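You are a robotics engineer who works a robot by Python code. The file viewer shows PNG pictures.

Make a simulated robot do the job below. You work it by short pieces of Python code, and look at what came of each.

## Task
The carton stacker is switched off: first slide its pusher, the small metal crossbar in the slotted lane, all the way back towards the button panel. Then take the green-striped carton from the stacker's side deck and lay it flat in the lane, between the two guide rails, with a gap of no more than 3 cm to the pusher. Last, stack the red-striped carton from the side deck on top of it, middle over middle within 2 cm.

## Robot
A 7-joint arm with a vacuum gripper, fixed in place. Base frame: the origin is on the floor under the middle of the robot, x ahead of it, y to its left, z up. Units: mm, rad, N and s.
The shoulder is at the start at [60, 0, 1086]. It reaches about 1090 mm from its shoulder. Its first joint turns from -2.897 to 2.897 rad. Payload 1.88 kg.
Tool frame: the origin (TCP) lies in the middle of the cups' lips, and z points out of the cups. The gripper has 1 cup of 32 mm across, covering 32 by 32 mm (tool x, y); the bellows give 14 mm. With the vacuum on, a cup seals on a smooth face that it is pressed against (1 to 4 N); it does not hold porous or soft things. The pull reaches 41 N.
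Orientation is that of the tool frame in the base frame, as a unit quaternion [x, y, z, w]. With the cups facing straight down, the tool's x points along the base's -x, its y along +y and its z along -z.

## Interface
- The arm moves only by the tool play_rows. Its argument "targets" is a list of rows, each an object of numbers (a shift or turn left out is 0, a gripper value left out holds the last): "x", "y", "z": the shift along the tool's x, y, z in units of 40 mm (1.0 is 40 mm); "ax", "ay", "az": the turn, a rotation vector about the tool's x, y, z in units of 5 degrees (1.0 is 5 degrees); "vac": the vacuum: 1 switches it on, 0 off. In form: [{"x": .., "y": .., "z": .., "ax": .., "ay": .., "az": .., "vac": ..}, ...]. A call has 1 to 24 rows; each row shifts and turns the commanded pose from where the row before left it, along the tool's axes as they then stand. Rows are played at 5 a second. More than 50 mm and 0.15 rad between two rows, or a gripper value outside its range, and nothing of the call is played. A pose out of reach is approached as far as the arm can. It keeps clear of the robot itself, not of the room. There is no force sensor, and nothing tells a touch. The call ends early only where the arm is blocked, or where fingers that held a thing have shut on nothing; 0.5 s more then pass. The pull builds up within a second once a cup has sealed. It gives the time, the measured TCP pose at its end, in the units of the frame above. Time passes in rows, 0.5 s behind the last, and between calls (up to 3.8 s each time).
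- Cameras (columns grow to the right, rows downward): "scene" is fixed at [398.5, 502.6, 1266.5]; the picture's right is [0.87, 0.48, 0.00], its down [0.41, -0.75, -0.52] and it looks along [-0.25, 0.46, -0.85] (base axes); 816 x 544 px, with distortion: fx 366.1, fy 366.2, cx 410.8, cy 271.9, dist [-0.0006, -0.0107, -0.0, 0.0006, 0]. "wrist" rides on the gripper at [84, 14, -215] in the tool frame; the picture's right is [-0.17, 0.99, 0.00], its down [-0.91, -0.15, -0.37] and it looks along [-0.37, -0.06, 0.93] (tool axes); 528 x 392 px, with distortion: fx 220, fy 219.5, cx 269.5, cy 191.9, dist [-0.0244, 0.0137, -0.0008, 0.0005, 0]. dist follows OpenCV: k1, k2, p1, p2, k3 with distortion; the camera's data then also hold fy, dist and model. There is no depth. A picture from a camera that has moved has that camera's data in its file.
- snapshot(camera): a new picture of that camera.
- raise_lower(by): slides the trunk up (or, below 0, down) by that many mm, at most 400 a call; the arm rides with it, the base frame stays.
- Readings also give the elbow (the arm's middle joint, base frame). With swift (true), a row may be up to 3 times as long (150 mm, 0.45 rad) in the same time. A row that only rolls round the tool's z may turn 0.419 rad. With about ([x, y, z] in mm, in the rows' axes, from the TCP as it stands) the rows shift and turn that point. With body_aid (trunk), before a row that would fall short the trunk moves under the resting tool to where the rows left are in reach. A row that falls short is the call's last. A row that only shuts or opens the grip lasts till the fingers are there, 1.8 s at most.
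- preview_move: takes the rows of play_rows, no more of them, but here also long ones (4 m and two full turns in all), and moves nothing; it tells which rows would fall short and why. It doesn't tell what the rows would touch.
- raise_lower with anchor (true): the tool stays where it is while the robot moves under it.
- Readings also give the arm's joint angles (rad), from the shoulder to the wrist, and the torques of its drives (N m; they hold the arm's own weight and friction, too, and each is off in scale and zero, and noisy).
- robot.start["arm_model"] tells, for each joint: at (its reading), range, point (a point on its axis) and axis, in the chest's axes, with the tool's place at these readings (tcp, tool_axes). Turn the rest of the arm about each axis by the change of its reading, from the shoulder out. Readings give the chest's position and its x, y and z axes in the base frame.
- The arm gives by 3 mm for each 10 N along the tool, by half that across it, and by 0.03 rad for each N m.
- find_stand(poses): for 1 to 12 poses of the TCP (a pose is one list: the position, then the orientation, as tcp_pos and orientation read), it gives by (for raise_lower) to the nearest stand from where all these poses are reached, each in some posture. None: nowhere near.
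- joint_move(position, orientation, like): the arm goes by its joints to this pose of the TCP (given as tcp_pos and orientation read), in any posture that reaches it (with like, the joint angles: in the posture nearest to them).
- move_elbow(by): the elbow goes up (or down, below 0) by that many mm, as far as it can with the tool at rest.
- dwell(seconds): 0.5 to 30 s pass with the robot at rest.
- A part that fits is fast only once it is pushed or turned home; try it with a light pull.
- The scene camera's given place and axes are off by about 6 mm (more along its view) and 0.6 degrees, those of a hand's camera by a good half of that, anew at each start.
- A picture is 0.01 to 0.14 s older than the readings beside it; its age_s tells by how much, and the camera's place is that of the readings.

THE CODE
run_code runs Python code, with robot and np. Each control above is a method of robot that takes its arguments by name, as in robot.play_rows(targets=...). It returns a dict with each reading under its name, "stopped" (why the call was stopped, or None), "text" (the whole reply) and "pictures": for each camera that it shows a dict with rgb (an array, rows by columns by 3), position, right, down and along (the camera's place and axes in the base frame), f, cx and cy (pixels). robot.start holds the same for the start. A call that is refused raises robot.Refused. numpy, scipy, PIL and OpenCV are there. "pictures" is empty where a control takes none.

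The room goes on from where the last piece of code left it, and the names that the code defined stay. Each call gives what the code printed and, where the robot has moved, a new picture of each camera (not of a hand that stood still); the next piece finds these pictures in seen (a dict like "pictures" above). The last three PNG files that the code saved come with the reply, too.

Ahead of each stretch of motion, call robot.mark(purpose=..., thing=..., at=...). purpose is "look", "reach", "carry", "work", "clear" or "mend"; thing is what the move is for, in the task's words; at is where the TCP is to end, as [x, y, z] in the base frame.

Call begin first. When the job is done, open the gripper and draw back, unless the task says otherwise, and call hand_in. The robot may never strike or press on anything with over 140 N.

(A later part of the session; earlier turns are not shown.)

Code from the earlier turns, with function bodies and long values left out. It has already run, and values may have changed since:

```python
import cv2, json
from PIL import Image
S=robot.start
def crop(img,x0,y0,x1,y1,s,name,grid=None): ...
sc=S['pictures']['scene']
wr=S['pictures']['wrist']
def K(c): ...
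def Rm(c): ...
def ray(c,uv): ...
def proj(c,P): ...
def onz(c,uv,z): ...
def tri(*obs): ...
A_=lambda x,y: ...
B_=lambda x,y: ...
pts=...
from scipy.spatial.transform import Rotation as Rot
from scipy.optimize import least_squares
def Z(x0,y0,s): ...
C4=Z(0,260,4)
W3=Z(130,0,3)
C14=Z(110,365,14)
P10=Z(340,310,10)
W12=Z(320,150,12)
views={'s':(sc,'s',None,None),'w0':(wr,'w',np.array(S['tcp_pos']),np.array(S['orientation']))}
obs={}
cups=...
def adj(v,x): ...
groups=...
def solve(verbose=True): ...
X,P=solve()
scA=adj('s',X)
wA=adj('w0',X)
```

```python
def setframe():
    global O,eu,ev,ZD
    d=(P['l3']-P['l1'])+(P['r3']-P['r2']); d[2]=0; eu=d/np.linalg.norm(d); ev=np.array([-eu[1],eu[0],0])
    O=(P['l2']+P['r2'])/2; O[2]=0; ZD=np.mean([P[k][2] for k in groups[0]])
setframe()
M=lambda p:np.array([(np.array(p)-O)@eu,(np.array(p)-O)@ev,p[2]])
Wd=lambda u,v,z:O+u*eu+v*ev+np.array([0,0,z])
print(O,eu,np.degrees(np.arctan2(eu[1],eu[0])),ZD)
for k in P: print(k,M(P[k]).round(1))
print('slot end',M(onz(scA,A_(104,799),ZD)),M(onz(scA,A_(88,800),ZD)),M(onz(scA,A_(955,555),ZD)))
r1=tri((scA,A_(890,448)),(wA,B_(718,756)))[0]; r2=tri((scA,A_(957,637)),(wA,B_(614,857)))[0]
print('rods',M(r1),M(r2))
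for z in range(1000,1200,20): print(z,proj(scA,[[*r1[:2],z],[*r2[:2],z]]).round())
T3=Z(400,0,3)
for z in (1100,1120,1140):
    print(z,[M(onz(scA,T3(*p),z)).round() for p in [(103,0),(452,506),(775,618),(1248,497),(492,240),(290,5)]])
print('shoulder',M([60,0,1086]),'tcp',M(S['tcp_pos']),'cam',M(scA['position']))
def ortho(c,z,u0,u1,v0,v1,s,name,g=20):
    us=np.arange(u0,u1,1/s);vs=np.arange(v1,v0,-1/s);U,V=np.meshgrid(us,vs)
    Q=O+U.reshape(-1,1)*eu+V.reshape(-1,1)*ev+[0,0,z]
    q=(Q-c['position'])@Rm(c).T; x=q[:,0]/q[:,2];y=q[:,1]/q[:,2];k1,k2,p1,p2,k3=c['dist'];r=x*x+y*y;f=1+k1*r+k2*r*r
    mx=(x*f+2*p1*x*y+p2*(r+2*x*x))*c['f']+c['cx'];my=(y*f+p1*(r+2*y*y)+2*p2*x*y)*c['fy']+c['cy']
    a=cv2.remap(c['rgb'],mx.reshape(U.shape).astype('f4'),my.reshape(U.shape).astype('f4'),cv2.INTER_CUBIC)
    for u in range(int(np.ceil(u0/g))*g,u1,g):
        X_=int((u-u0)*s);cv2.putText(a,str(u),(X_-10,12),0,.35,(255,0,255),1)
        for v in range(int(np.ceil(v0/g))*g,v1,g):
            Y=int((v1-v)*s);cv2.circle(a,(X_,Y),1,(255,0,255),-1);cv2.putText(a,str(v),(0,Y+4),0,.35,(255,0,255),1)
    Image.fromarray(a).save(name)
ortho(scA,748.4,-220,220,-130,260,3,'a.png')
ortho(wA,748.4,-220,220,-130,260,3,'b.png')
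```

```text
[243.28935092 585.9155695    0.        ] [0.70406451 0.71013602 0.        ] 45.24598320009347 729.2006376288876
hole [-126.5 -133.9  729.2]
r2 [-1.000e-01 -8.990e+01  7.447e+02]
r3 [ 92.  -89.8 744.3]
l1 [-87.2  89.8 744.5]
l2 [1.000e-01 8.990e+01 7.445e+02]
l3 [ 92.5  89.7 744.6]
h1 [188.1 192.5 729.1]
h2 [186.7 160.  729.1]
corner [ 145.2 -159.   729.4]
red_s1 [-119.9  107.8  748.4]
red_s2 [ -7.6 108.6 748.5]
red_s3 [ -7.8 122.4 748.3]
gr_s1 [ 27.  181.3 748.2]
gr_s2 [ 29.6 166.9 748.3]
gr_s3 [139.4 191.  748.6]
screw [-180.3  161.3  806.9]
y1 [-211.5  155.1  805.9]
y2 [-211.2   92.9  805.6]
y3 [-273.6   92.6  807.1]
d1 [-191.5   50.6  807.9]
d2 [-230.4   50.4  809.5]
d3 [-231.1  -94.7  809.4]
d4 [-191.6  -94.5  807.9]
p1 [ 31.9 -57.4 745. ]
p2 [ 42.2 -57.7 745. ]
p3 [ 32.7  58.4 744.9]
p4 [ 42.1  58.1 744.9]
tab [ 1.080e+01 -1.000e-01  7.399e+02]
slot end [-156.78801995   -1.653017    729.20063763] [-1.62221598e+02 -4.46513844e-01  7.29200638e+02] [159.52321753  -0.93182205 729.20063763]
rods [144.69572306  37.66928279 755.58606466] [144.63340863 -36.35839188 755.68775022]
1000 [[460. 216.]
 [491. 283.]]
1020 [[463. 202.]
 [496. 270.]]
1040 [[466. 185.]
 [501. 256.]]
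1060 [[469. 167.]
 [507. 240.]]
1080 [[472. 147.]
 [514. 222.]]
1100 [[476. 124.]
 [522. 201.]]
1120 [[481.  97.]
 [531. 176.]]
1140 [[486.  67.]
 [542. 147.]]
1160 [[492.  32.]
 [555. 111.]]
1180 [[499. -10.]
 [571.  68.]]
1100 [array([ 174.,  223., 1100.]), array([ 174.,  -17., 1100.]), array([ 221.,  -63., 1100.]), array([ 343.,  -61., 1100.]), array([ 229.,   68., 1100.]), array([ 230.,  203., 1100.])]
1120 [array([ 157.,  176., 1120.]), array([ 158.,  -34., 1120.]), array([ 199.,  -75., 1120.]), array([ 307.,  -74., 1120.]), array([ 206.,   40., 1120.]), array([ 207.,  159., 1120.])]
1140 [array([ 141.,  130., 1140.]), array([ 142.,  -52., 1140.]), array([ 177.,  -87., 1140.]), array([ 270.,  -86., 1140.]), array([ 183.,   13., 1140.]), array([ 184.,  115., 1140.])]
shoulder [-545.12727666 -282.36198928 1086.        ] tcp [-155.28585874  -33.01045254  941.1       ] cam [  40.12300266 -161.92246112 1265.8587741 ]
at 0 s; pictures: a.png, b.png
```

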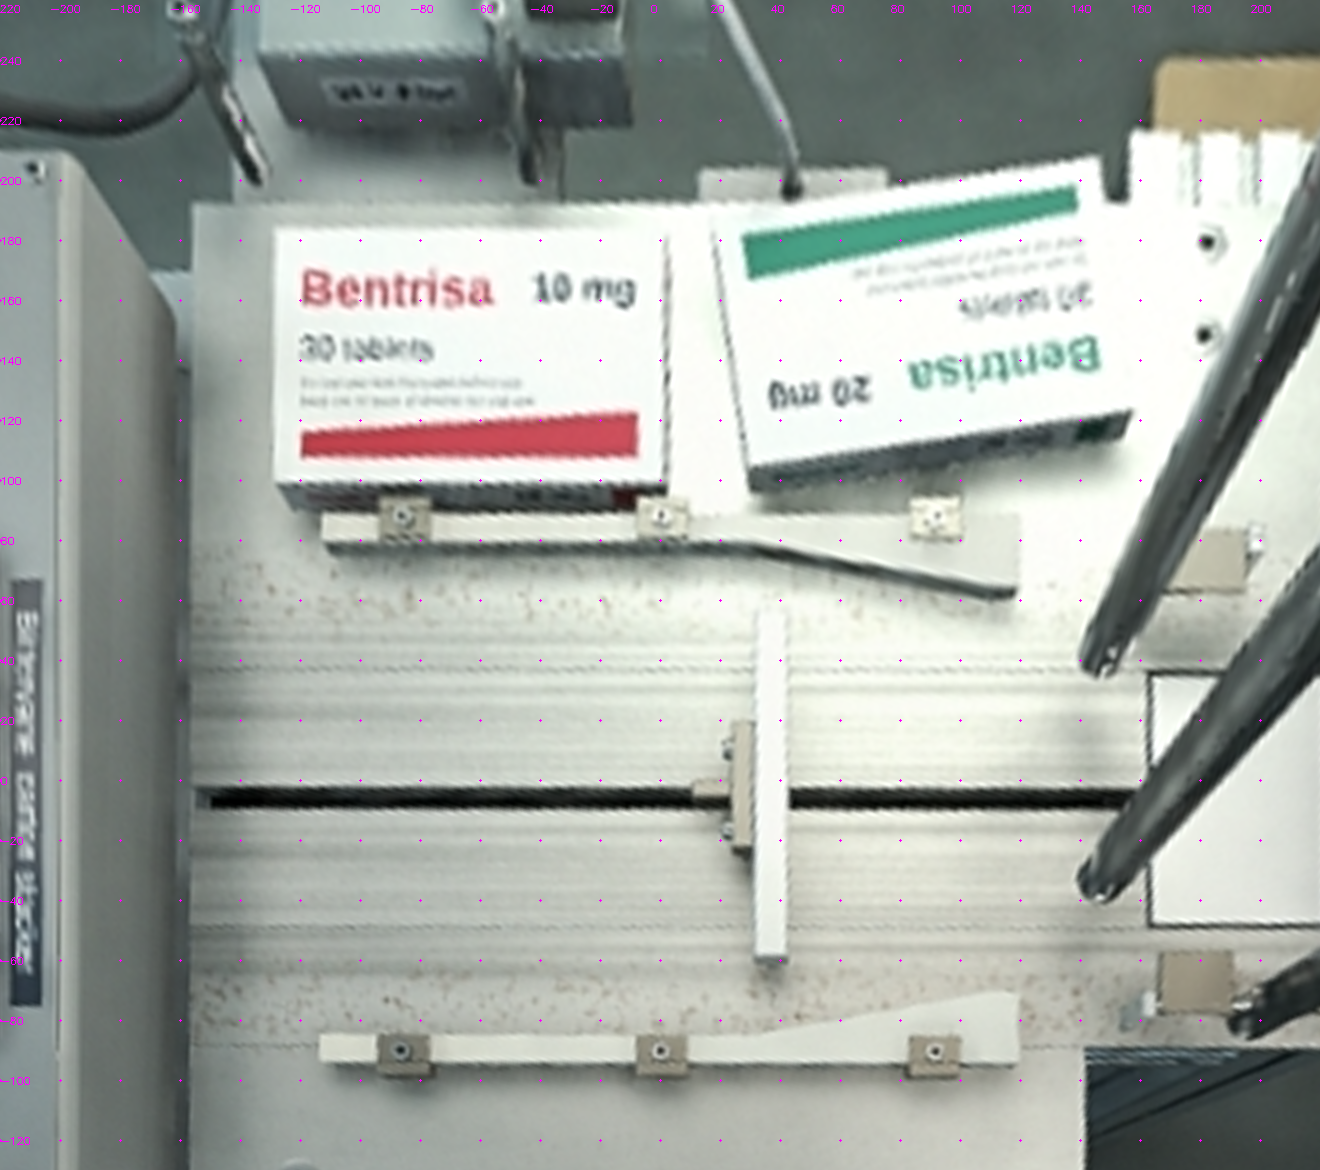

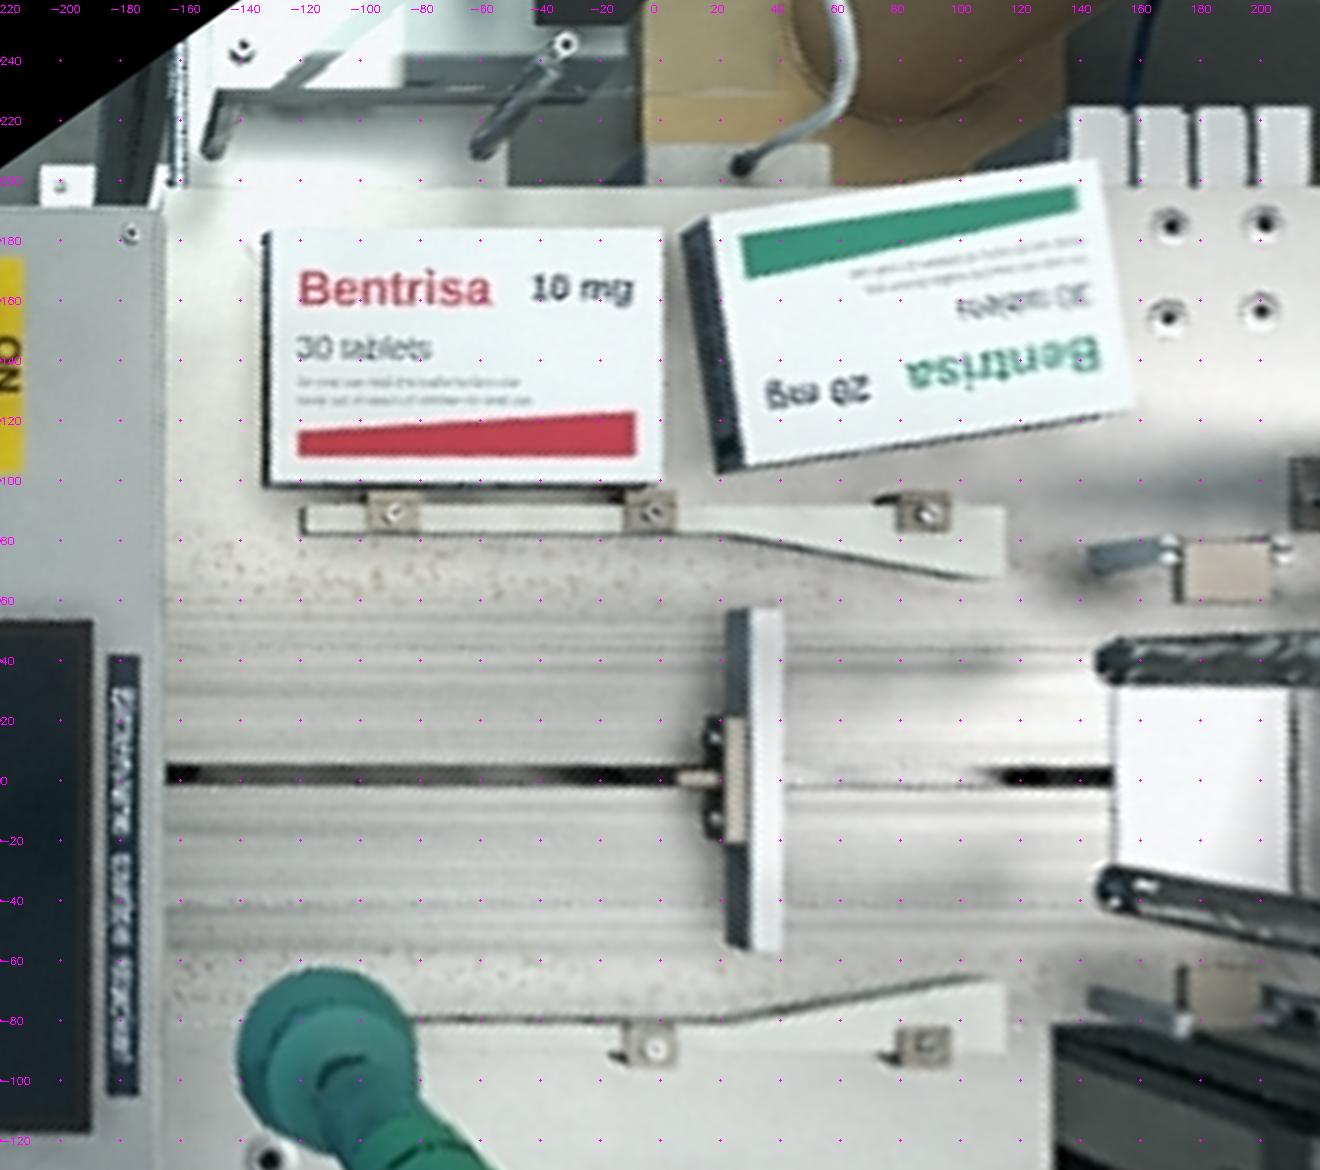

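```python
from scipy.interpolate import PchipInterpolator, CubicSpline
from scipy.spatial.transform import Slerp
R0=Rot.from_quat([0,1,0,0])
def ori(yaw=0,tilt=0):
    # yaw about base z (deg); tilt>0 leans the wrist back towards the panel
    return Rot.from_rotvec(-ev*np.radians(tilt))*Rot.from_euler('z',yaw,degrees=True)*R0
cmd=[np.array(S['tcp_pos'],float),Rot.from_quat(S['orientation'])]
def rows_for(poses,vac=None):
    p,R=cmd; rows=[]
    for q,Q in poses:
        d=R.inv().apply(q-p)/40; a=np.degrees((R.inv()*Q).as_rotvec())/5
        r=dict(zip(['x','y','z','ax','ay','az'],[float(t) for t in np.r_[d,a]]))
        if vac is not None: r['vac']=vac
        rows.append(r); p,R=q,Q
    return rows
from math import comb
def bez(ctrl,R1,n,r0=0,r1=1):
    C=np.array([cmd[0]]+list(ctrl)); m=len(C)-1; t=np.linspace(0,1,400)
    B=sum(comb(m,i)*((1-t)**(m-i)*t**i)[:,None]*C[i] for i in range(m+1))
    L=np.r_[0,np.cumsum(np.linalg.norm(np.diff(B,axis=0),axis=1))]; L/=L[-1]
    sl=Slerp([0,1],Rot.concatenate([cmd[1],R1])); out=[]
    for k in range(1,n+1):
        s=k/n; s=.25*s+.75*(3*s*s-2*s**3)
        out.append((np.array([np.interp(s,L,B[:,j]) for j in range(3)]),sl(np.clip((s-r0)/(r1-r0),0,1))))
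    return out
log=[]
def play(poses,vac=None,**kw):
    r=robot.play_rows(targets=rows_for(poses,vac),**kw); log.append(r)
    cmd[0],cmd[1]=poses[-1]
    print('stopped',r['stopped'],'t',r['clock'],'cmd',M(cmd[0]).round(1),'meas',M(r['tcp_pos']).round(1),'rot err',np.degrees((Rot.from_quat(r['orientation'])*cmd[1].inv()).as_rotvec()).round(2),'\n q',r['joint angles'],'tau',r['joint torques'])
    return r
print(ori(0,10).as_matrix()[:,2]@np.array([eu,ev,[0,0,1]]).T)
ps=bez([Wd(0,-5,900),Wd(58,0,800)],ori(0,10),12)
print(robot.preview_move(targets=rows_for(ps+[(Wd(66,0,736),ori(0,10)),(Wd(-110,0,736),ori(0,10)),(Wd(-60,30,800),ori(0,5)),(Wd(88,155,748),ori(0,0)),(Wd(-70,0,748),ori(82,0)),(Wd(-64,142,748),ori(82,0)),(Wd(-70,0,768),ori(-8,0))]))['text'])
for n,a,b in [('post',A_(293,124),B_(802,150)),('greycable foot',A_(545,180),B_(818,327)),('blue foot',A_(268,85),W3(915,75)),('blue start',A_(245,35),W3(965,48)),('grey top',A_(330,15),W3(1015,102))]:
    p,e=tri((scA,a),(wA,b)); print(n,M(p).round(),np.round(e,1))
for uv in [(300,165),(285,143),(250,118),(215,92)]:
    best=min([(sum(tri((scA,uv),(wA,(x,np.interp(x,[452,470,490,527],[16,13,14,15]))))[1]),x) for x in range(452,528)])
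    x=best[1]; print(uv,best,M(tri((scA,uv),(wA,(x,np.interp(x,[452,470,490,527],[16,13,14,15]))))[0]).round())
```

```text
[ 1.73648178e-01 -1.09606159e-17 -9.84807753e-01]
every row is in reach
post [-48. 225. 787.] [0.2 0.2]
greycable foot [ 45. 218. 718.] [0.4 0.4]
blue foot [-63. 275. 754.] [1.1 1.1]
blue start [-63. 277. 786.] [1.6 1.6]
grey top [-27. 276. 788.] [1.6 1.6]
(300, 165) (np.float64(30.17697174764931), 527) [-11. 293. 857.]
(285, 143) (np.float64(57.177189091061706), 527) [-26. 273. 901.]
(250, 118) (np.float64(76.19320424981721), 527) [-55. 231. 966.]
(215, 92) (np.float64(90.99978770201137), 527) [ -76.  199. 1015.]
at 0 s; pictures: scene, wrist
```

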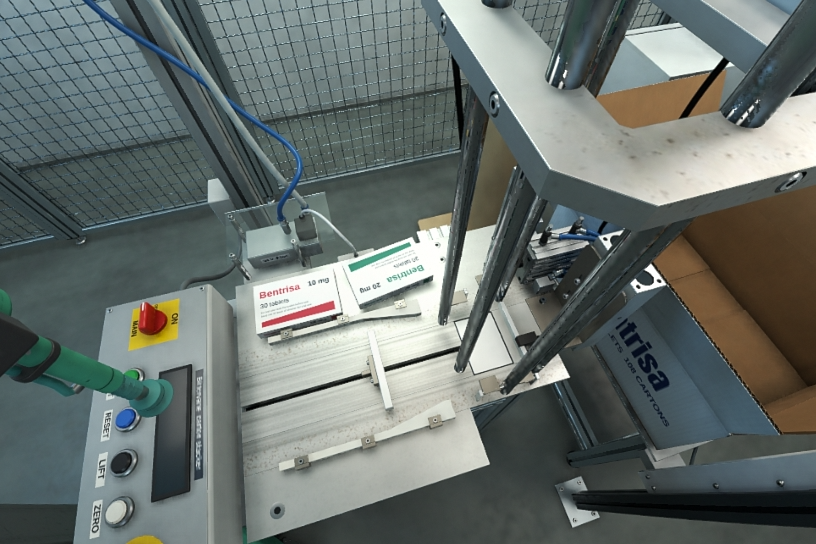

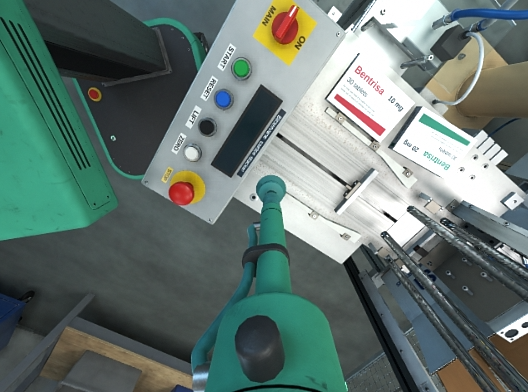

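```python
robot.mark(purpose='reach',thing='pusher',at=[float(a) for a in Wd(67,0,736)])
ps=bez([Wd(35,0,890),Wd(62,0,780)],ori(0,10),12)
r1_=play(ps,vac=0)
```

```text
stopped None t 3.5 cmd [ 62.   0. 780.] meas [ 62.6  -1.5 780.3] rot err [-0.09  0.28 -0.22] 
 q [-1.257, 0.623, 0.443, 1.232, -0.326, 0.803, 1.134] tau [-0.42, -25.85, -16.25, -8.31, 0.07, 0.08, 0.03]
at 4 s; pictures: scene, wrist
```

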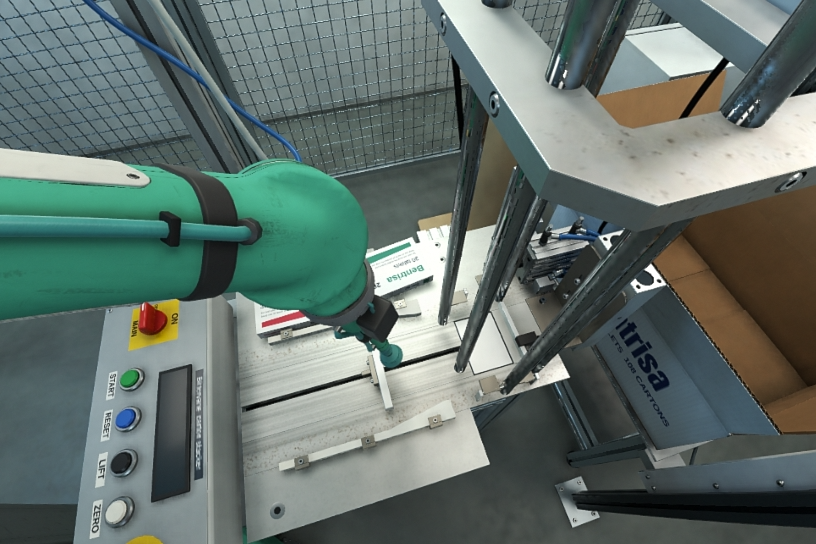

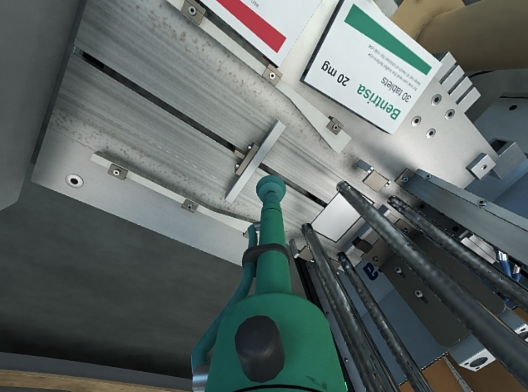

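```python
s1=seen['scene'];w1=seen['wrist']
t1=np.array(r1_['tcp_pos']);q1=np.array(r1_['orientation'])
views['w1']=(w1,'w',t1,q1)
print({k:v for k,v in w1.items() if k!='rgb'}, r1_['text'])
w1A=adj('w1',X)
for k in P: print(k,proj(w1A,P[k]).round(1))
crop(w1['rgb'],50,0,300,230,5,'a.png',20)
crop(w1['rgb'],260,0,500,200,5,'b.png',20)
crop(s1['rgb'],330,290,420,390,12,'c.png',10)
print(proj(scA,t1))
```

```text
{'position': array([177.4, 616.5, 983.1]), 'right': array([0.1593, 0.9771, 0.1411]), 'down': array([ 0.8646, -0.207 ,  0.4577]), 'along': array([ 0.4765,  0.0491, -0.8778]), 'f': 220.0, 'cx': 269.5, 'cy': 191.9, 'fy': 219.5, 'dist': array([-0.0244,  0.0137, -0.0008,  0.0005,  0.    ]), 'model': 'radial', 'age_s': 0.032} clock: 3.5
tcp_pos: [288.4, 629.3, 780.3]
orientation: [0.002, 0.996, 0.061, 0.059]
joint angles: [-1.257, 0.623, 0.443, 1.232, -0.326, 0.803, 1.134]
joint torques: [-0.42, -25.85, -16.25, -8.31, 0.07, 0.08, 0.03]
elbow: [156.4, 292.8, 1306.4]
joints allow a turn about the tool's z of: [1.92, -4.014]
trunk travel left (down, up): [-529.0, 61.0]
chest position: [0.7, 2.3, 1085.6]
chest axes: [[1.0, 0.0, 0.0], [0.0, 1.0, -0.0016], [0.0, 0.0016, 1.0]]
hole [[ 65.  181.1]]
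r2 [[184.1 207.7]]
r3 [[247.3 236.4]]
l1 [[183.8   4.6]]
l2 [[267.8  72.6]]
l3 [[333.3 126.2]]
h1 [[437.4  97.4]]
h2 [[416.5 119.5]]
corner [[251.3 272.9]]
red_s1 [[151.2 -57.6]]
red_s2 [[273.2  48.7]]
red_s3 [[281.7  34.3]]
gr_s1 [[351.1  -1.7]]
gr_s2 [[342.4  16.7]]
gr_s3 [[427.6  71.8]]
screw [[ -488.6 -1579.8]]
y1 [[-1870.6 -3831.5]]
y2 [[-552.6 -773.8]]
y3 [[-8080.3 -8368.5]]
d1 [[-183.2 -201.8]]
d2 [[-758.3 -649.3]]
d3 [[-333.6   76.7]]
d4 [[-139.2  132.3]]
p1 [[220.5 199.6]]
p2 [[227.7 203.5]]
p3 [[275.6 119.2]]
p4 [[282.3 124.5]]
tab [[229.7 151.4]]
[[395.44077857 355.19694451]]
at 4 s; pictures: a.png, b.png, c.png
```

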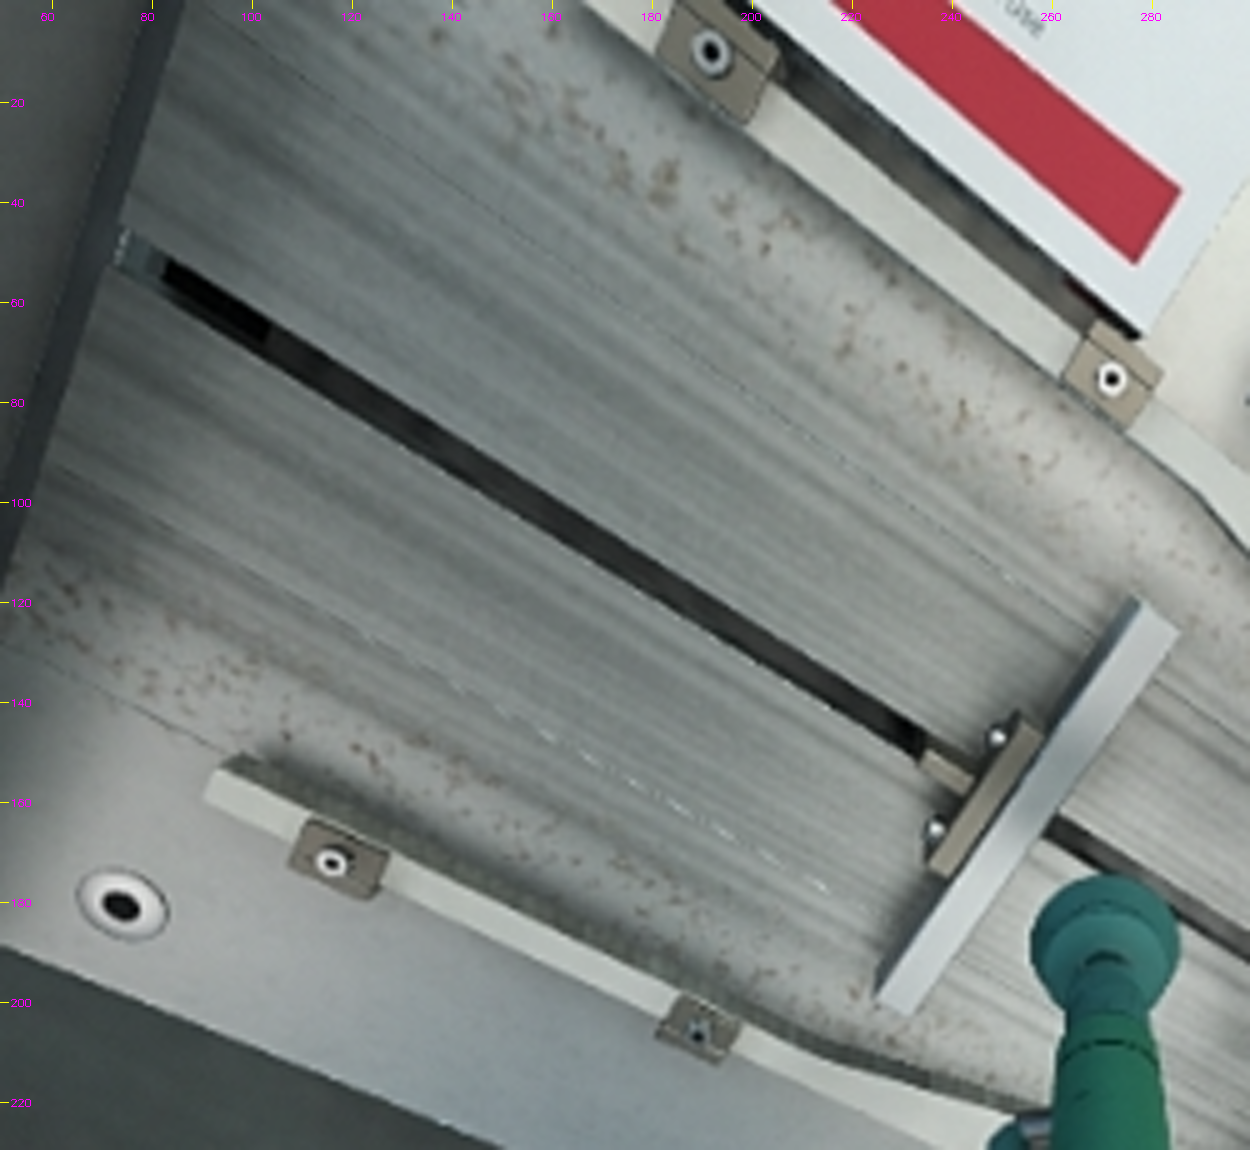

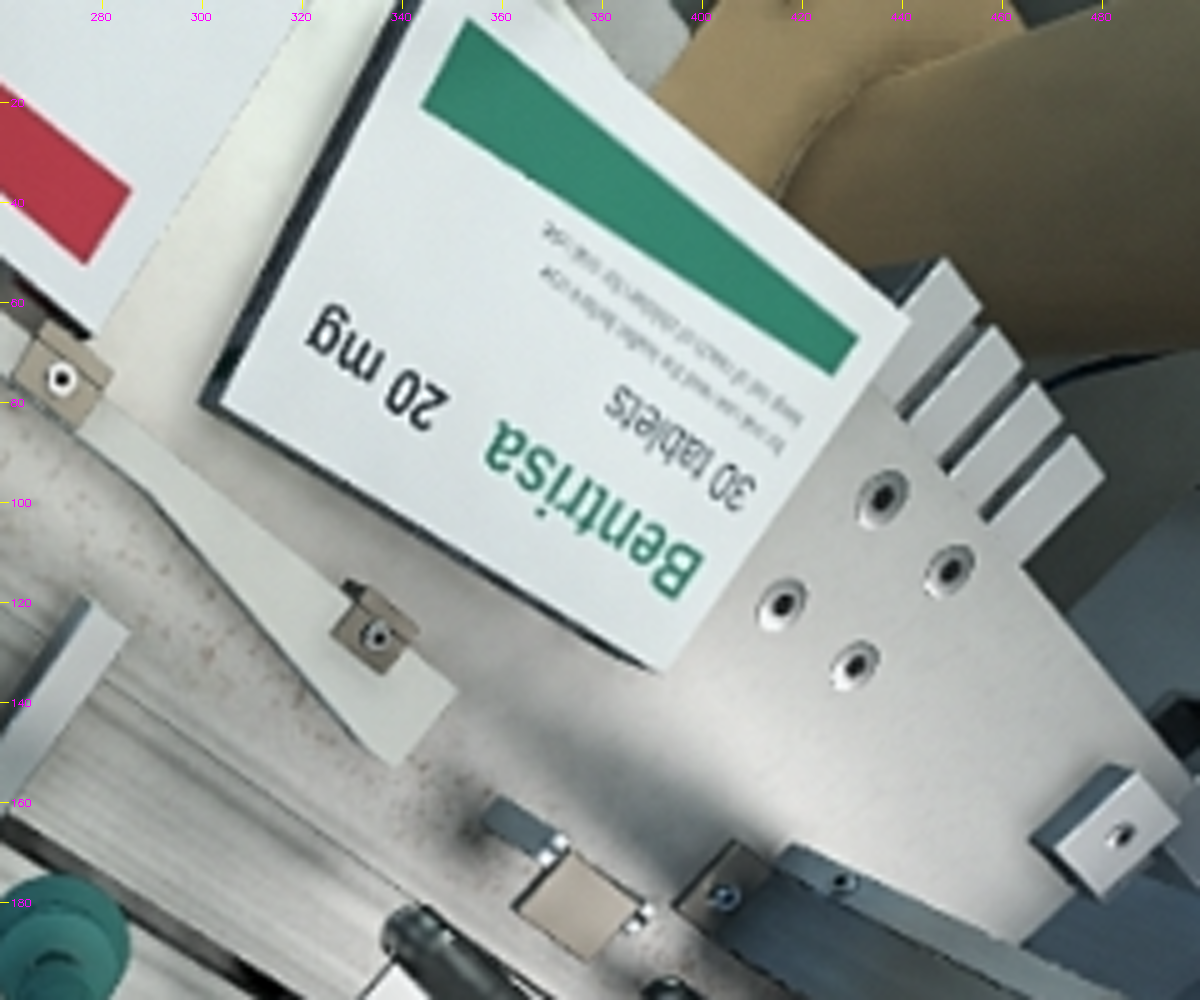

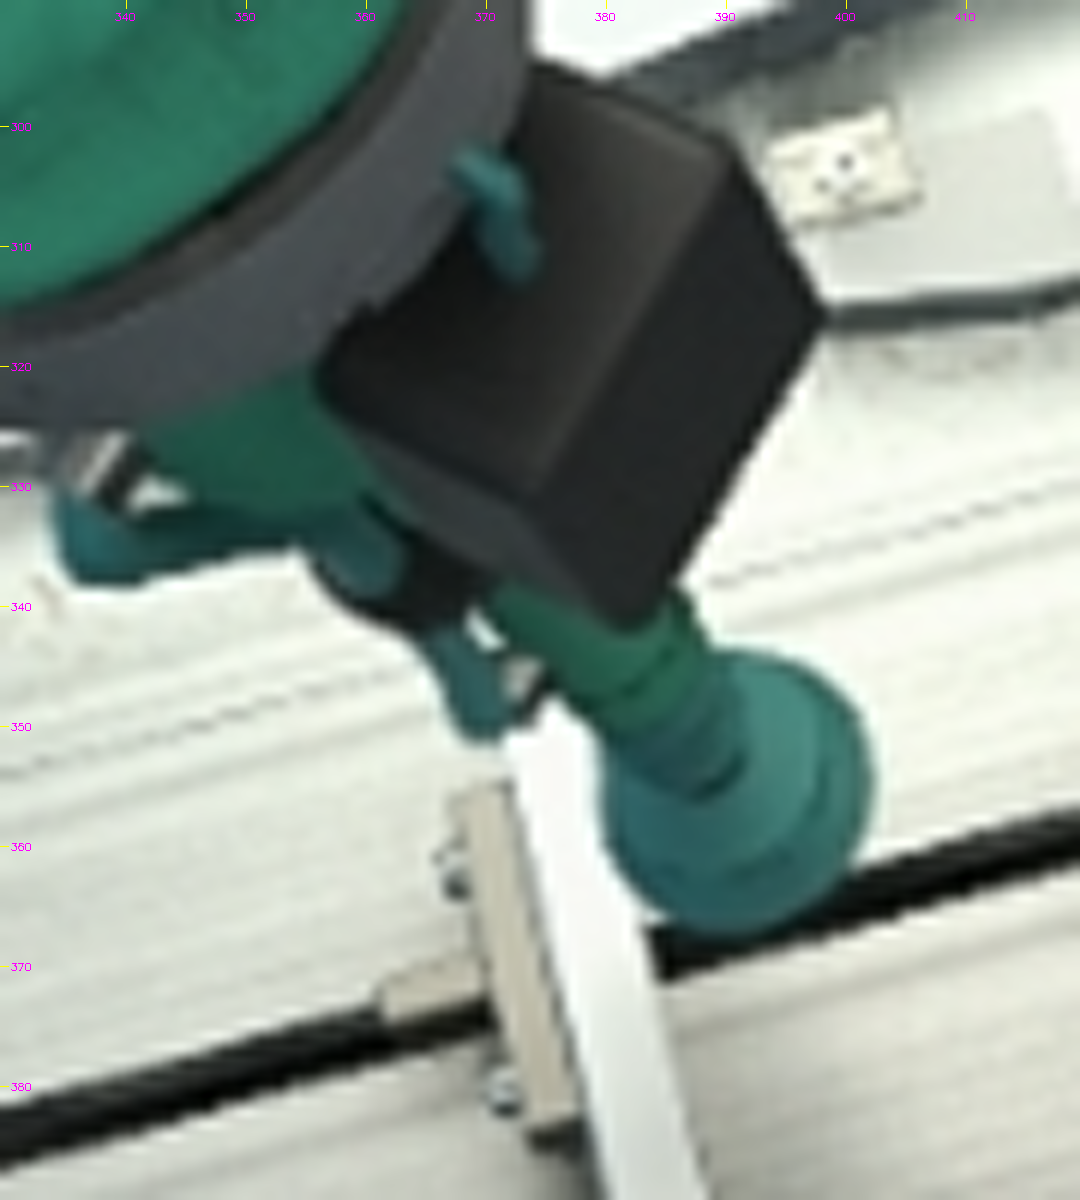

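```python
a=Z(50,0,5);b=Z(260,0,5);c_=Z(330,290,12)
new={'hole':a(121,906),'r2':a(698,1035),'l1':a(711,51),'l2':a(1111,379),'l3':b(379,637),'h1':b(883,497),'h2':b(783,604),'red_s2':a(1136,266),'red_s3':a(1183,189),'gr_s1':b(468,16),'gr_s2':b(421,106),'gr_s3':b(834,378),'p1':a(874,997),'p2':a(907,1016),'p3':a(1141,598),'p4':a(1181,631),'tab':a(927,758)}
for k,v in new.items(): obs[k]['w1']=v
obs['r1']={'s':A_(323,1004),'w1':a(332,862)}
obs['h3']={'w0':B_(1021,585),'w1':b(952,569)}
obs['h4']={'w0':B_(968,631),'w1':b(856,665)}
groups[0]+=['h3','h4'];groups[1].append('r1')
cups.append(('s',t1,q1,[c_(*p) for p in [(800,664),(850,708),(874,780),(860,850),(815,905),(740,933),(675,918)]]))
X,P=solve()
scA=adj('s',X);wA=adj('w0',X);w1A=adj('w1',X)
setframe();print(O,eu,ZD)
for k in P: print(k,M(P[k]).round(1))
print('tcp',M(t1),'cmd',M(cmd[0]),proj(scA,t1),proj(scA,S['tcp_pos']),proj(w1A,t1))
```

```text
cost 30.889414305849996 223 [-5.93 -6.41 -5.27  0.53  0.26 -0.02  0.09  5.94 -8.64 -0.51 -0.01 -0.18] [2.02 1.81 0.77 0.2  0.22 0.15 0.42 0.83 0.94 0.15 0.05 0.12]
hole [251.6 399.8 721.5] [0.8 0.7 1.5] {'s': np.float64(0.3), 'w0': np.float64(0.4), 'w1': np.float64(0.3)}
r2 [310.8 524.1 737.7] [0.7 0.5 1.3] {'s': np.float64(0.2), 'w0': np.float64(0.4), 'w1': np.float64(0.1)}
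r3 [377.5 591.2 737.3] [0.8 0.6 1.4] {'s': np.float64(0.2), 'w0': np.float64(0.5)}
l1 [116.7 591.  737.6] [0.6 0.6 1.4] {'s': np.float64(0.1), 'w0': np.float64(0.1), 'w1': np.float64(0.1)}
l2 [180.  654.4 737.7] [0.6 0.6 1.4] {'s': np.float64(0.1), 'w0': np.float64(0.1), 'w1': np.float64(0.1)}
l3 [246.9 721.8 737.6] [0.6 0.7 1.4] {'s': np.float64(0.2), 'w0': np.float64(0.4), 'w1': np.float64(0.1)}
h1 [241.2 865.6 721.2] [0.7 1.3 1.6] {'s': np.float64(0.2), 'w0': np.float64(0.3), 'w1': np.float64(0.2)}
h2 [263.9 841.4 721.2] [0.8 1.1 1.6] {'s': np.float64(0.2), 'w0': np.float64(0.1), 'w1': np.float64(0.1)}
corner [466.7 579.9 721.5] [1.  0.7 1.6] {'s': np.float64(0.1), 'w0': np.float64(0.3)}
red_s1 [ 79.9 579.9 741.8] [0.8 0.8 1.5] {'s': np.float64(0.0), 'w0': np.float64(0.0)}
red_s2 [161.1 662.1 741.9] [0.6 0.6 1.5] {'s': np.float64(0.3), 'w0': np.float64(0.3), 'w1': np.float64(0.3)}
red_s3 [150.1 672.7 741.7] [0.6 0.7 1.5] {'s': np.float64(0.3), 'w0': np.float64(0.4), 'w1': np.float64(0.3)}
gr_s1 [132.3 740.5 741.6] [0.6 0.9 1.6] {'s': np.float64(0.5), 'w0': np.float64(0.3), 'w1': np.float64(0.2)}
gr_s2 [144.9 731.5 741.7] [0.6 0.8 1.5] {'s': np.float64(0.3), 'w0': np.float64(0.2), 'w1': np.float64(0.2)}
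gr_s3 [207.7 828.6 741.9] [0.7 1.1 1.5] {'s': np.float64(0.6), 'w0': np.float64(0.3), 'w1': np.float64(0.4)}
screw [ -2.8 574.8 802.4] [0.9 0.8 2. ] {'s': np.float64(0.2), 'w0': np.float64(0.2)}
y1 [-20.9 547.6 801.2] [0.9 0.8 2.1] {'s': np.float64(0.1), 'w0': np.float64(0.1)}
y2 [ 24.8 502.6 801.2] [0.9 0.7 2. ] {'s': np.float64(0.3), 'w0': np.float64(0.4)}
y3 [-20.3 456.8 802.4] [1.  0.8 2.2] {'s': np.float64(0.0), 'w0': np.float64(0.0)}
d1 [ 70.  486.3 803.9] [0.8 0.6 1.4] {'s': np.float64(0.2), 'w0': np.float64(0.2)}
d2 [ 42.1 457.8 805.6] [0.8 0.7 1.5] {'s': np.float64(0.2), 'w0': np.float64(0.3)}
d3 [147.2 352.3 805.6] [0.8 0.7 1.4] {'s': np.float64(0.1), 'w0': np.float64(0.2)}
d4 [175.7 381.2 804. ] [0.7 0.6 1.4] {'s': np.float64(0.0), 'w0': np.float64(0.0)}
p1 [310.2 570.7 738.5] [0.6 0.5 1.3] {'s': np.float64(0.1), 'w0': np.float64(0.5), 'w1': np.float64(0.1)}
p2 [317.9 577.8 738.5] [0.7 0.5 1.3] {'s': np.float64(0.4), 'w0': np.float64(0.1), 'w1': np.float64(0.4)}
p3 [225.5 654.7 738.3] [0.7 0.7 1.4] {'s': np.float64(0.9), 'w0': np.float64(0.4), 'w1': np.float64(0.7)}
p4 [233.7 662.1 738.4] [0.6 0.6 1.4] {'s': np.float64(0.2), 'w0': np.float64(0.5), 'w1': np.float64(0.2)}
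tab [253.2 597.7 731.6] [0.6 0.6 1.7] {'s': np.float64(0.4), 'w0': np.float64(0.3), 'w1': np.float64(0.4)}
r1 [247.2 460.7 737.7] [0.7 0.6 1.3] {'s': np.float64(0.1), 'w1': np.float64(0.1)}
h3 [263.7 889.6 721.4] [0.9 1.5 1.6] {'w0': np.float64(0.2), 'w1': np.float64(0.1)}
h4 [285.2 866.4 721.4] [1.  1.3 1.6] {'w0': np.float64(0.2), 'w1': np.float64(0.1)}
[245.42278513 589.27076157   0.        ] [0.70507976 0.70912801 0.        ] 721.3758811334133
hole [-130.  -137.9  721.5]
r2 [-1.000e-01 -9.230e+01  7.377e+02]
r3 [ 94.5 -92.3 737.3]
l1 [-89.6  92.5 737.6]
l2 [1.000e-01 9.230e+01 7.377e+02]
l3 [ 95.   92.4 737.6]
h1 [193.  197.9 721.2]
h2 [191.8 164.7 721.2]
corner [ 149.4 -163.5  721.5]
red_s1 [-123.3  110.8  741.8]
red_s2 [ -7.8 111.1 741.9]
red_s3 [ -8.  126.4 741.7]
gr_s1 [ 27.5 186.9 741.6]
gr_s2 [ 29.9 171.5 741.7]
gr_s3 [143.1 195.5 741.9]
screw [-185.3  165.8  802.4]
y1 [-217.3  159.4  801.2]
y2 [-217.    95.3  801.2]
y3 [-281.3   95.1  802.4]
d1 [-196.6   51.8  803.9]
d2 [-236.5   51.5  805.6]
d3 [-237.3  -97.4  805.6]
d4 [-196.7  -97.2  804. ]
p1 [ 32.5 -59.  738.5]
p2 [ 43.  -59.4 738.5]
p3 [ 32.3  60.2 738.3]
p4 [ 43.4  59.7 738.4]
tab [1.140e+01 4.000e-01 7.316e+02]
r1 [-90.  -91.9 737.7]
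h3 [225.9 198.8 721.4]
h4 [224.6 167.1 721.4]
tcp [ 58.68821847  -2.25254087 780.3       ] cmd [ 5.81164346e+01 -7.64098533e-01  7.80000000e+02] [[391.52766881 355.53421945]] [[153.97294283 397.5799684 ]] [[270.79594188 188.89208524]]
at 4 s; pictures: none, as the robot has not moved
```

```python
def solve(verbose=True,pri=[6,6,9,.6,.6,.6,3.5,3.5,5.5,.35,.35,.35],cs=1.0,ps=(.4,.08)):
    names=[k for k in obs if len(obs[k])>1]; wv=[v for v in views if views[v][1]=='w']; n0=13+6*len(wv)
    x0=np.r_[X,np.zeros(n0-12),np.concatenate([tri(*[(adj(v,X),uv) for v,uv in obs[k].items()])[0] for k in names])]
    def cams_(x):
        cams={}
        for v in views:
            y=x[:12].copy()
            if v in wv: y[6:]+=x[13+6*wv.index(v):19+6*wv.index(v)]
            cams[v]=adj(v,y)
        return cams
    def res(x):
        cams=cams_(x)
        r=list(x[:12]/np.array(pri))+[x[12]/.4]+list(x[13:n0]/np.tile([ps[0]]*3+[ps[1]]*3,len(wv)))
        P={k:x[n0+3*i:n0+3+3*i] for i,k in enumerate(names)}
        for v in views:
            ks=[k for k in names if v in obs[k]]
            if ks: r+=list(((proj(cams[v],[P[k] for k in ks])-np.array([obs[k][v] for k in ks]))/.35).ravel())
        for v,t,q,uvs in cups:
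            n=Rot.from_quat(q).as_matrix()[:,2]
            for uv in uvs:
                o,d=ray(adj(v,x),uv); Q=o+d*((t-o)@n)/(d@n); r.append((np.linalg.norm(Q-t)-16-x[12])/cs)
        for g in groups:
            z=np.array([P[k][2] for k in g if k in P]); r+=list((z-z.mean())/.4)
        return np.array(r)
    s=least_squares(res,x0,loss='soft_l1',f_scale=1.5)
    sd=np.sqrt(np.diag(np.linalg.inv(s.jac.T@s.jac)))
    P={k:s.x[n0+3*i:n0+3+3*i] for i,k in enumerate(names)}
    print('cost',round(s.cost,1),s.x[:13].round(2),'deck',np.mean([P[k][2] for k in groups[0]]).round(1),'p2',P['p2'].round(1),sd[n0+3*names.index('p2'):][:3].round(1),'carton',P['gr_s2'].round(1))
    return s.x[:12],P
solve(cs=.5);solve(cs=3);solve(ps=(1,.2));solve(ps=(.1,.02))
X,P=solve()
scA=adj('s',X);wA=adj('w0',X);w1A=adj('w1',X);setframe()
print(ZD,[M(P[k]).round(1) for k in ['p1','p2','p3','p4','tab']],M(t1))
print('slot',M(onz(w1A,a(170,268),ZD)),M(onz(w1A,a(122,245),ZD)),M(tri((scA,A_(104,799)),(w1A,a(163,270)))[0]))
ortho(w1A,ZD,-200,120,-130,130,4,'a.png')
```

```text
cost 33.1 [-6.42 -6.4  -6.31  0.52  0.11 -0.03 -0.35  5.5  -8.6  -0.44 -0.09 -0.3
  0.37] deck 720.4 p2 [318.5 578.1 737.6] [0.6 0.5 1.2] carton [145.2 732.5 740.8]
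cost 28.2 [-5.73 -4.27 -4.74  0.32  0.27 -0.08 -0.19  4.95 -8.22 -0.48 -0.09 -0.25
  0.16] deck 720.4 p2 [317.6 578.2 737.3] [1.2 1.  2.5] carton [144.5 732.3 740.6]
cost 29.3 [-6.37 -5.04 -6.41  0.37  0.11 -0.13 -0.29  5.06 -8.84 -0.34 -0.07 -0.34
  0.33] deck 720.7 p2 [318.3 578.2 737.7] [0.8 0.7 2. ] carton [145.1 732.9 740.9]
cost 31.1 [-5.79 -6.1  -5.36  0.51  0.25 -0.05 -0.04  6.07 -8.44 -0.56 -0.03 -0.23
  0.27] deck 721.0 p2 [318.  577.9 738.1] [0.7 0.5 1.3] carton [145.  731.7 741.4]
cost 30.1 [-6.12 -5.65 -5.99  0.44  0.17 -0.08 -0.24  5.6  -8.75 -0.46 -0.08 -0.3
  0.31] deck 720.9 p2 [318.2 578.  738. ] [0.7 0.6 1.5] carton [145.1 732.3 741.3]
720.9077450901542 [array([ 32.6, -59.2, 738. ]), array([ 43.1, -59.6, 738. ]), array([ 32.3,  60.3, 737.9]), array([ 43.5,  59.8, 737.9]), array([1.150e+01, 4.000e-01, 7.311e+02])] [ 58.32171358  -2.26714639 780.3       ]
slot [-159.6503442     2.50011952  720.90774509] [-167.38062155    1.33216156  720.90774509] [-1.63645429e+02  7.35598590e-02  7.15039750e+02]
at 4 s; pictures: a.png
```

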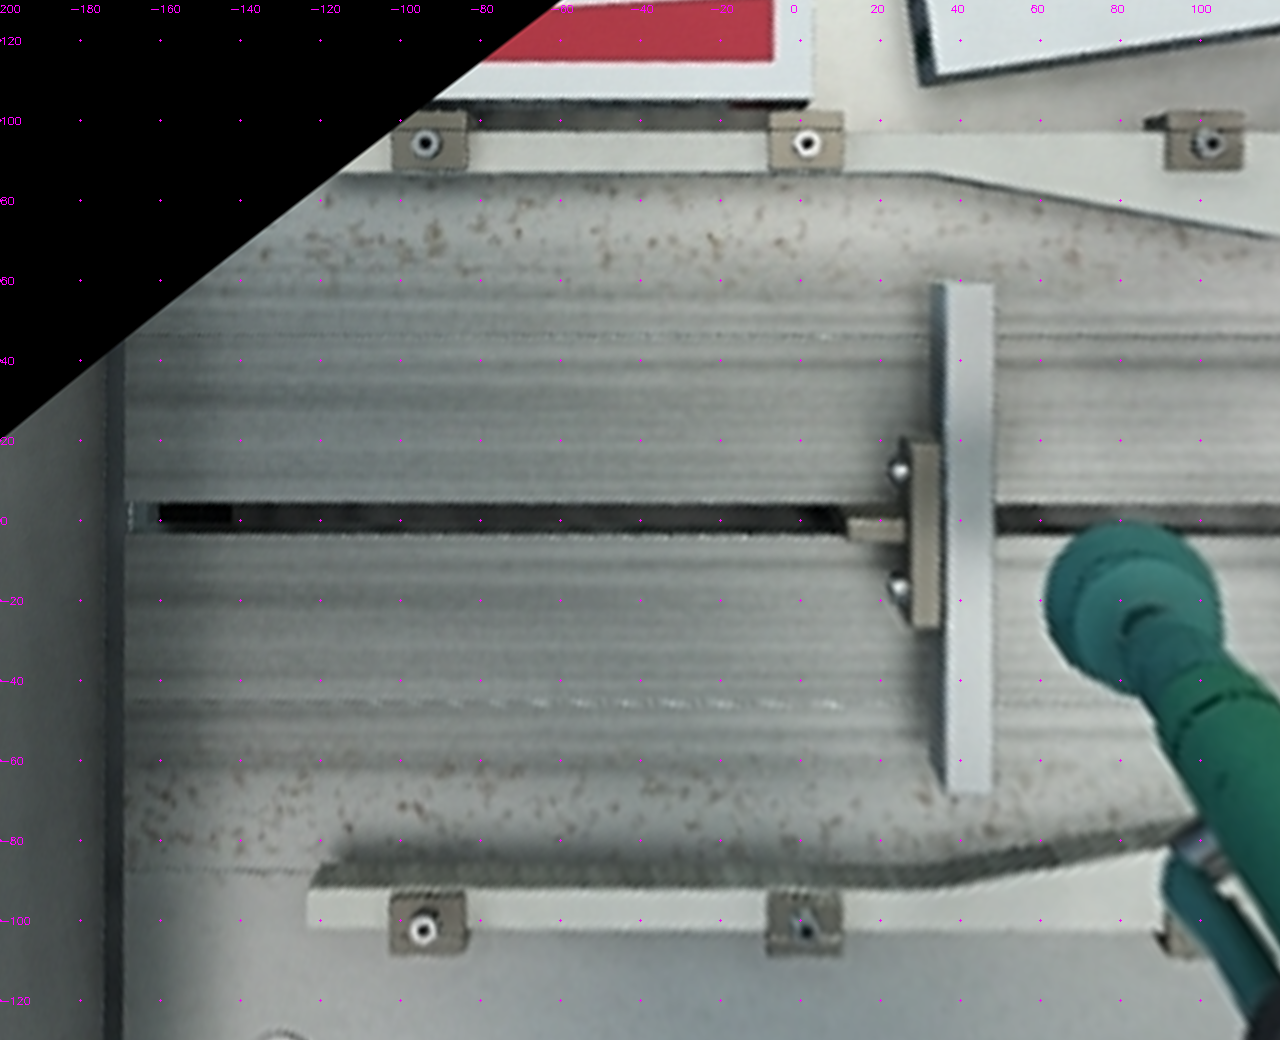

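```python
robot.mark(purpose='reach',thing='pusher',at=[float(t) for t in Wd(68,1,727.5)])
r2_=play(bez([Wd(67,.5,755),Wd(68,1,727.5)],ori(0,10),6))
```

```text
stopped None t 5.2 cmd [ 68.    1.  727.5] meas [ 66.1   2.5 728. ] rot err [-0.18  0.3  -0.22] 
 q [-1.255, 0.728, 0.459, 1.164, -0.316, 0.744, 1.157] tau [-0.09, -27.54, -16.96, -8.29, -0.04, -0.04, 0.13]
at 5 s; pictures: scene, wrist
```

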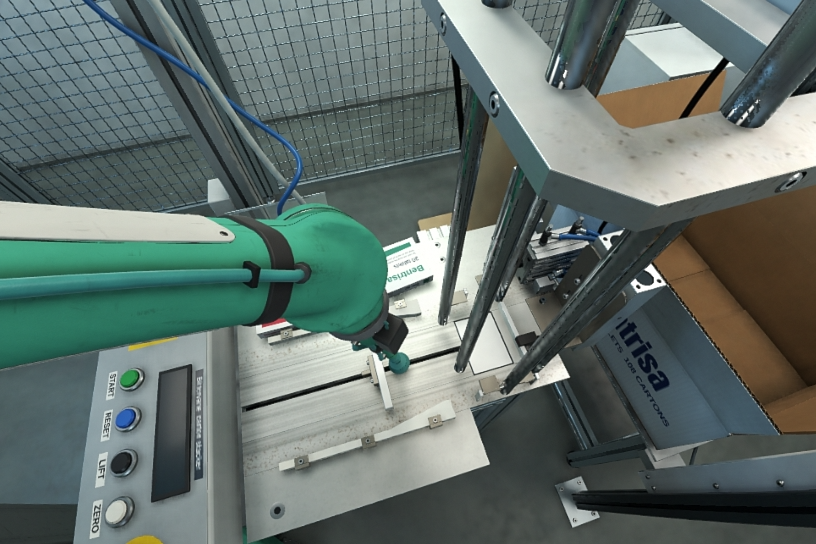

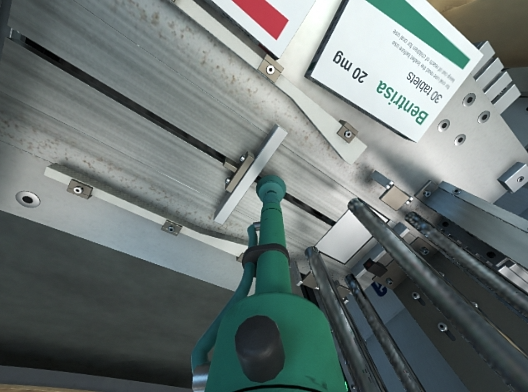

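```python
w2=seen['wrist'];s2=seen['scene']
views['w2']=(w2,'w',np.array(r2_['tcp_pos']),np.array(r2_['orientation']))
def darkspot(img,uv,R=4):
    g=cv2.cvtColor(img,cv2.COLOR_RGB2GRAY).astype('f4'); s=8
    x0,y0=int(round(uv[0]))-12,int(round(uv[1]))-12
    if x0<0 or y0<0 or x0+25>g.shape[1] or y0+25>g.shape[0]: return None
    p=cv2.resize(g[y0:y0+25,x0:x0+25],None,fx=s,fy=s,interpolation=cv2.INTER_CUBIC)
    d=cv2.GaussianBlur(p,(0,0),1.2*s)-cv2.GaussianBlur(p,(0,0),2.2*s)
    m=(12-R)*s; sub=d[m:-m,m:-m]; j,i=np.unravel_index(sub.argmin(),sub.shape)
    return (x0+(i+m+.5)/s-.5,y0+(j+m+.5)/s-.5)
for k in ['r1','r2','l2','l3','h1','h2','h3','h4']:
    u=proj(adj('w2',X),P[k])[0]; print(k,u.round(1),np.round(darkspot(w2['rgb'],u),1))
def line(p1,R1,n):
    return bez([p1],R1,n)
robot.mark(purpose='work',thing='pusher',at=[float(t) for t in Wd(-105,0,727.5)])
us=[64,60,55,48,39,29,19,9,-1,-11,-21,-30,-38,-44,-48]
r3_=play([(Wd(u,1,727.5),ori(0,10)) for u in us])
```

```text
r1 [ 77.3 190.4] [ 76.9 190.2]
r2 [170.8 229.6] [170.7 229.6]
l2 [269.5  69.6] [270.2  69.2]
l3 [348.  133.9] [348.3 133.9]
h1 [469.7  98.8] [468.8 100.2]
h2 [443.9 124.8] [443.4 125.7]
h3 [484.6 116.2] [483.8 117.2]
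h4 [460.3 139.2] [459.6 139.9]
stopped None t 8.6 cmd [-48.    1.  727.5] meas [-45.5   0.8 731.2] rot err [ 0.48 -0.17  0.13] 
 q [-1.353, 0.445, 0.628, 1.463, -0.349, 0.527, 1.401] tau [-4.61, -19.01, -11.23, -3.27, 0.96, 1.67, 0.08]
at 9 s; pictures: scene, wrist
```

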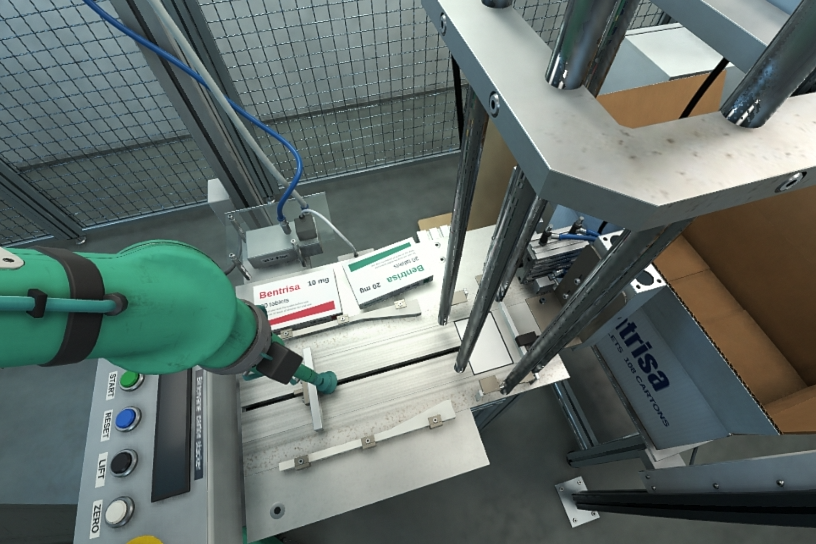

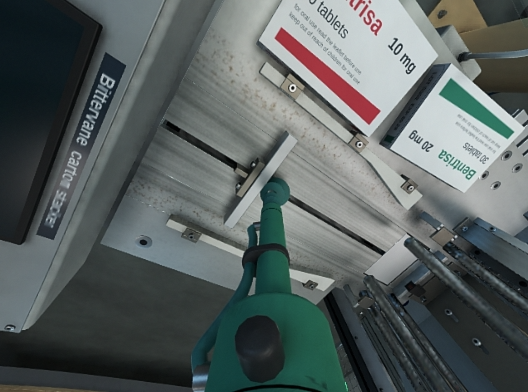

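```python
AM=S['arm_model']
def fk(r):
    q=np.array(r['joint angles'])-np.array(AM['at']); R=np.eye(3);t=np.zeros(3);ax=[];pt=[]
    for i in range(7):
        a_=R@np.array(AM['axis'][i]);p=R@np.array(AM['point'][i])+t;ax.append(a_);pt.append(p)
        Q=Rot.from_rotvec(a_*q[i]).as_matrix();R=Q@R;t=Q@(t-p)+p
    tcp=R@np.array(AM['tcp'])+t
    J=np.array([np.cross(a_,tcp-p) for a_,p in zip(ax,pt)])
    C=np.array(r['chest axes']).T
    return C@tcp+r['chest position'],J/1000,[C@p+r['chest position'] for p in pt]
for r in log: 
    t,J,_=fk(r); print(M(t).round(1),(J@eu).round(2),(J[:,2]).round(2))
def cur():
    return adj((seen['scene'],'s',None,None),X),adj((seen['wrist'],'w',None,None),X)
s3,w3=cur()
ortho(s3,738,-200,40,-110,110,4,'a.png');ortho(w3,738,-200,40,-110,110,4,'b.png')
ortho(w3,741.3,-160,180,80,230,4,'c.png')
```

```text
[ 58.4  -2.6 781.9] [ 0.28 -0.27 -0.41 -0.47 -0.1  -0.25 -0.  ] [-0.   -0.67 -0.55 -0.36 -0.02 -0.04 -0.  ]
[ 6.61e+01 -2.00e-01  7.29e+02] [ 0.29 -0.32 -0.45 -0.48 -0.1  -0.24 -0.  ] [-0.   -0.68 -0.55 -0.35 -0.02 -0.04 -0.  ]
[-4.58e+01 -3.00e-01  7.32e+02] [ 0.29 -0.3  -0.45 -0.5  -0.09 -0.21 -0.  ] [-0.   -0.58 -0.49 -0.3  -0.02 -0.04 -0.  ]
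at 9 s; pictures: a.png, b.png, c.png
```

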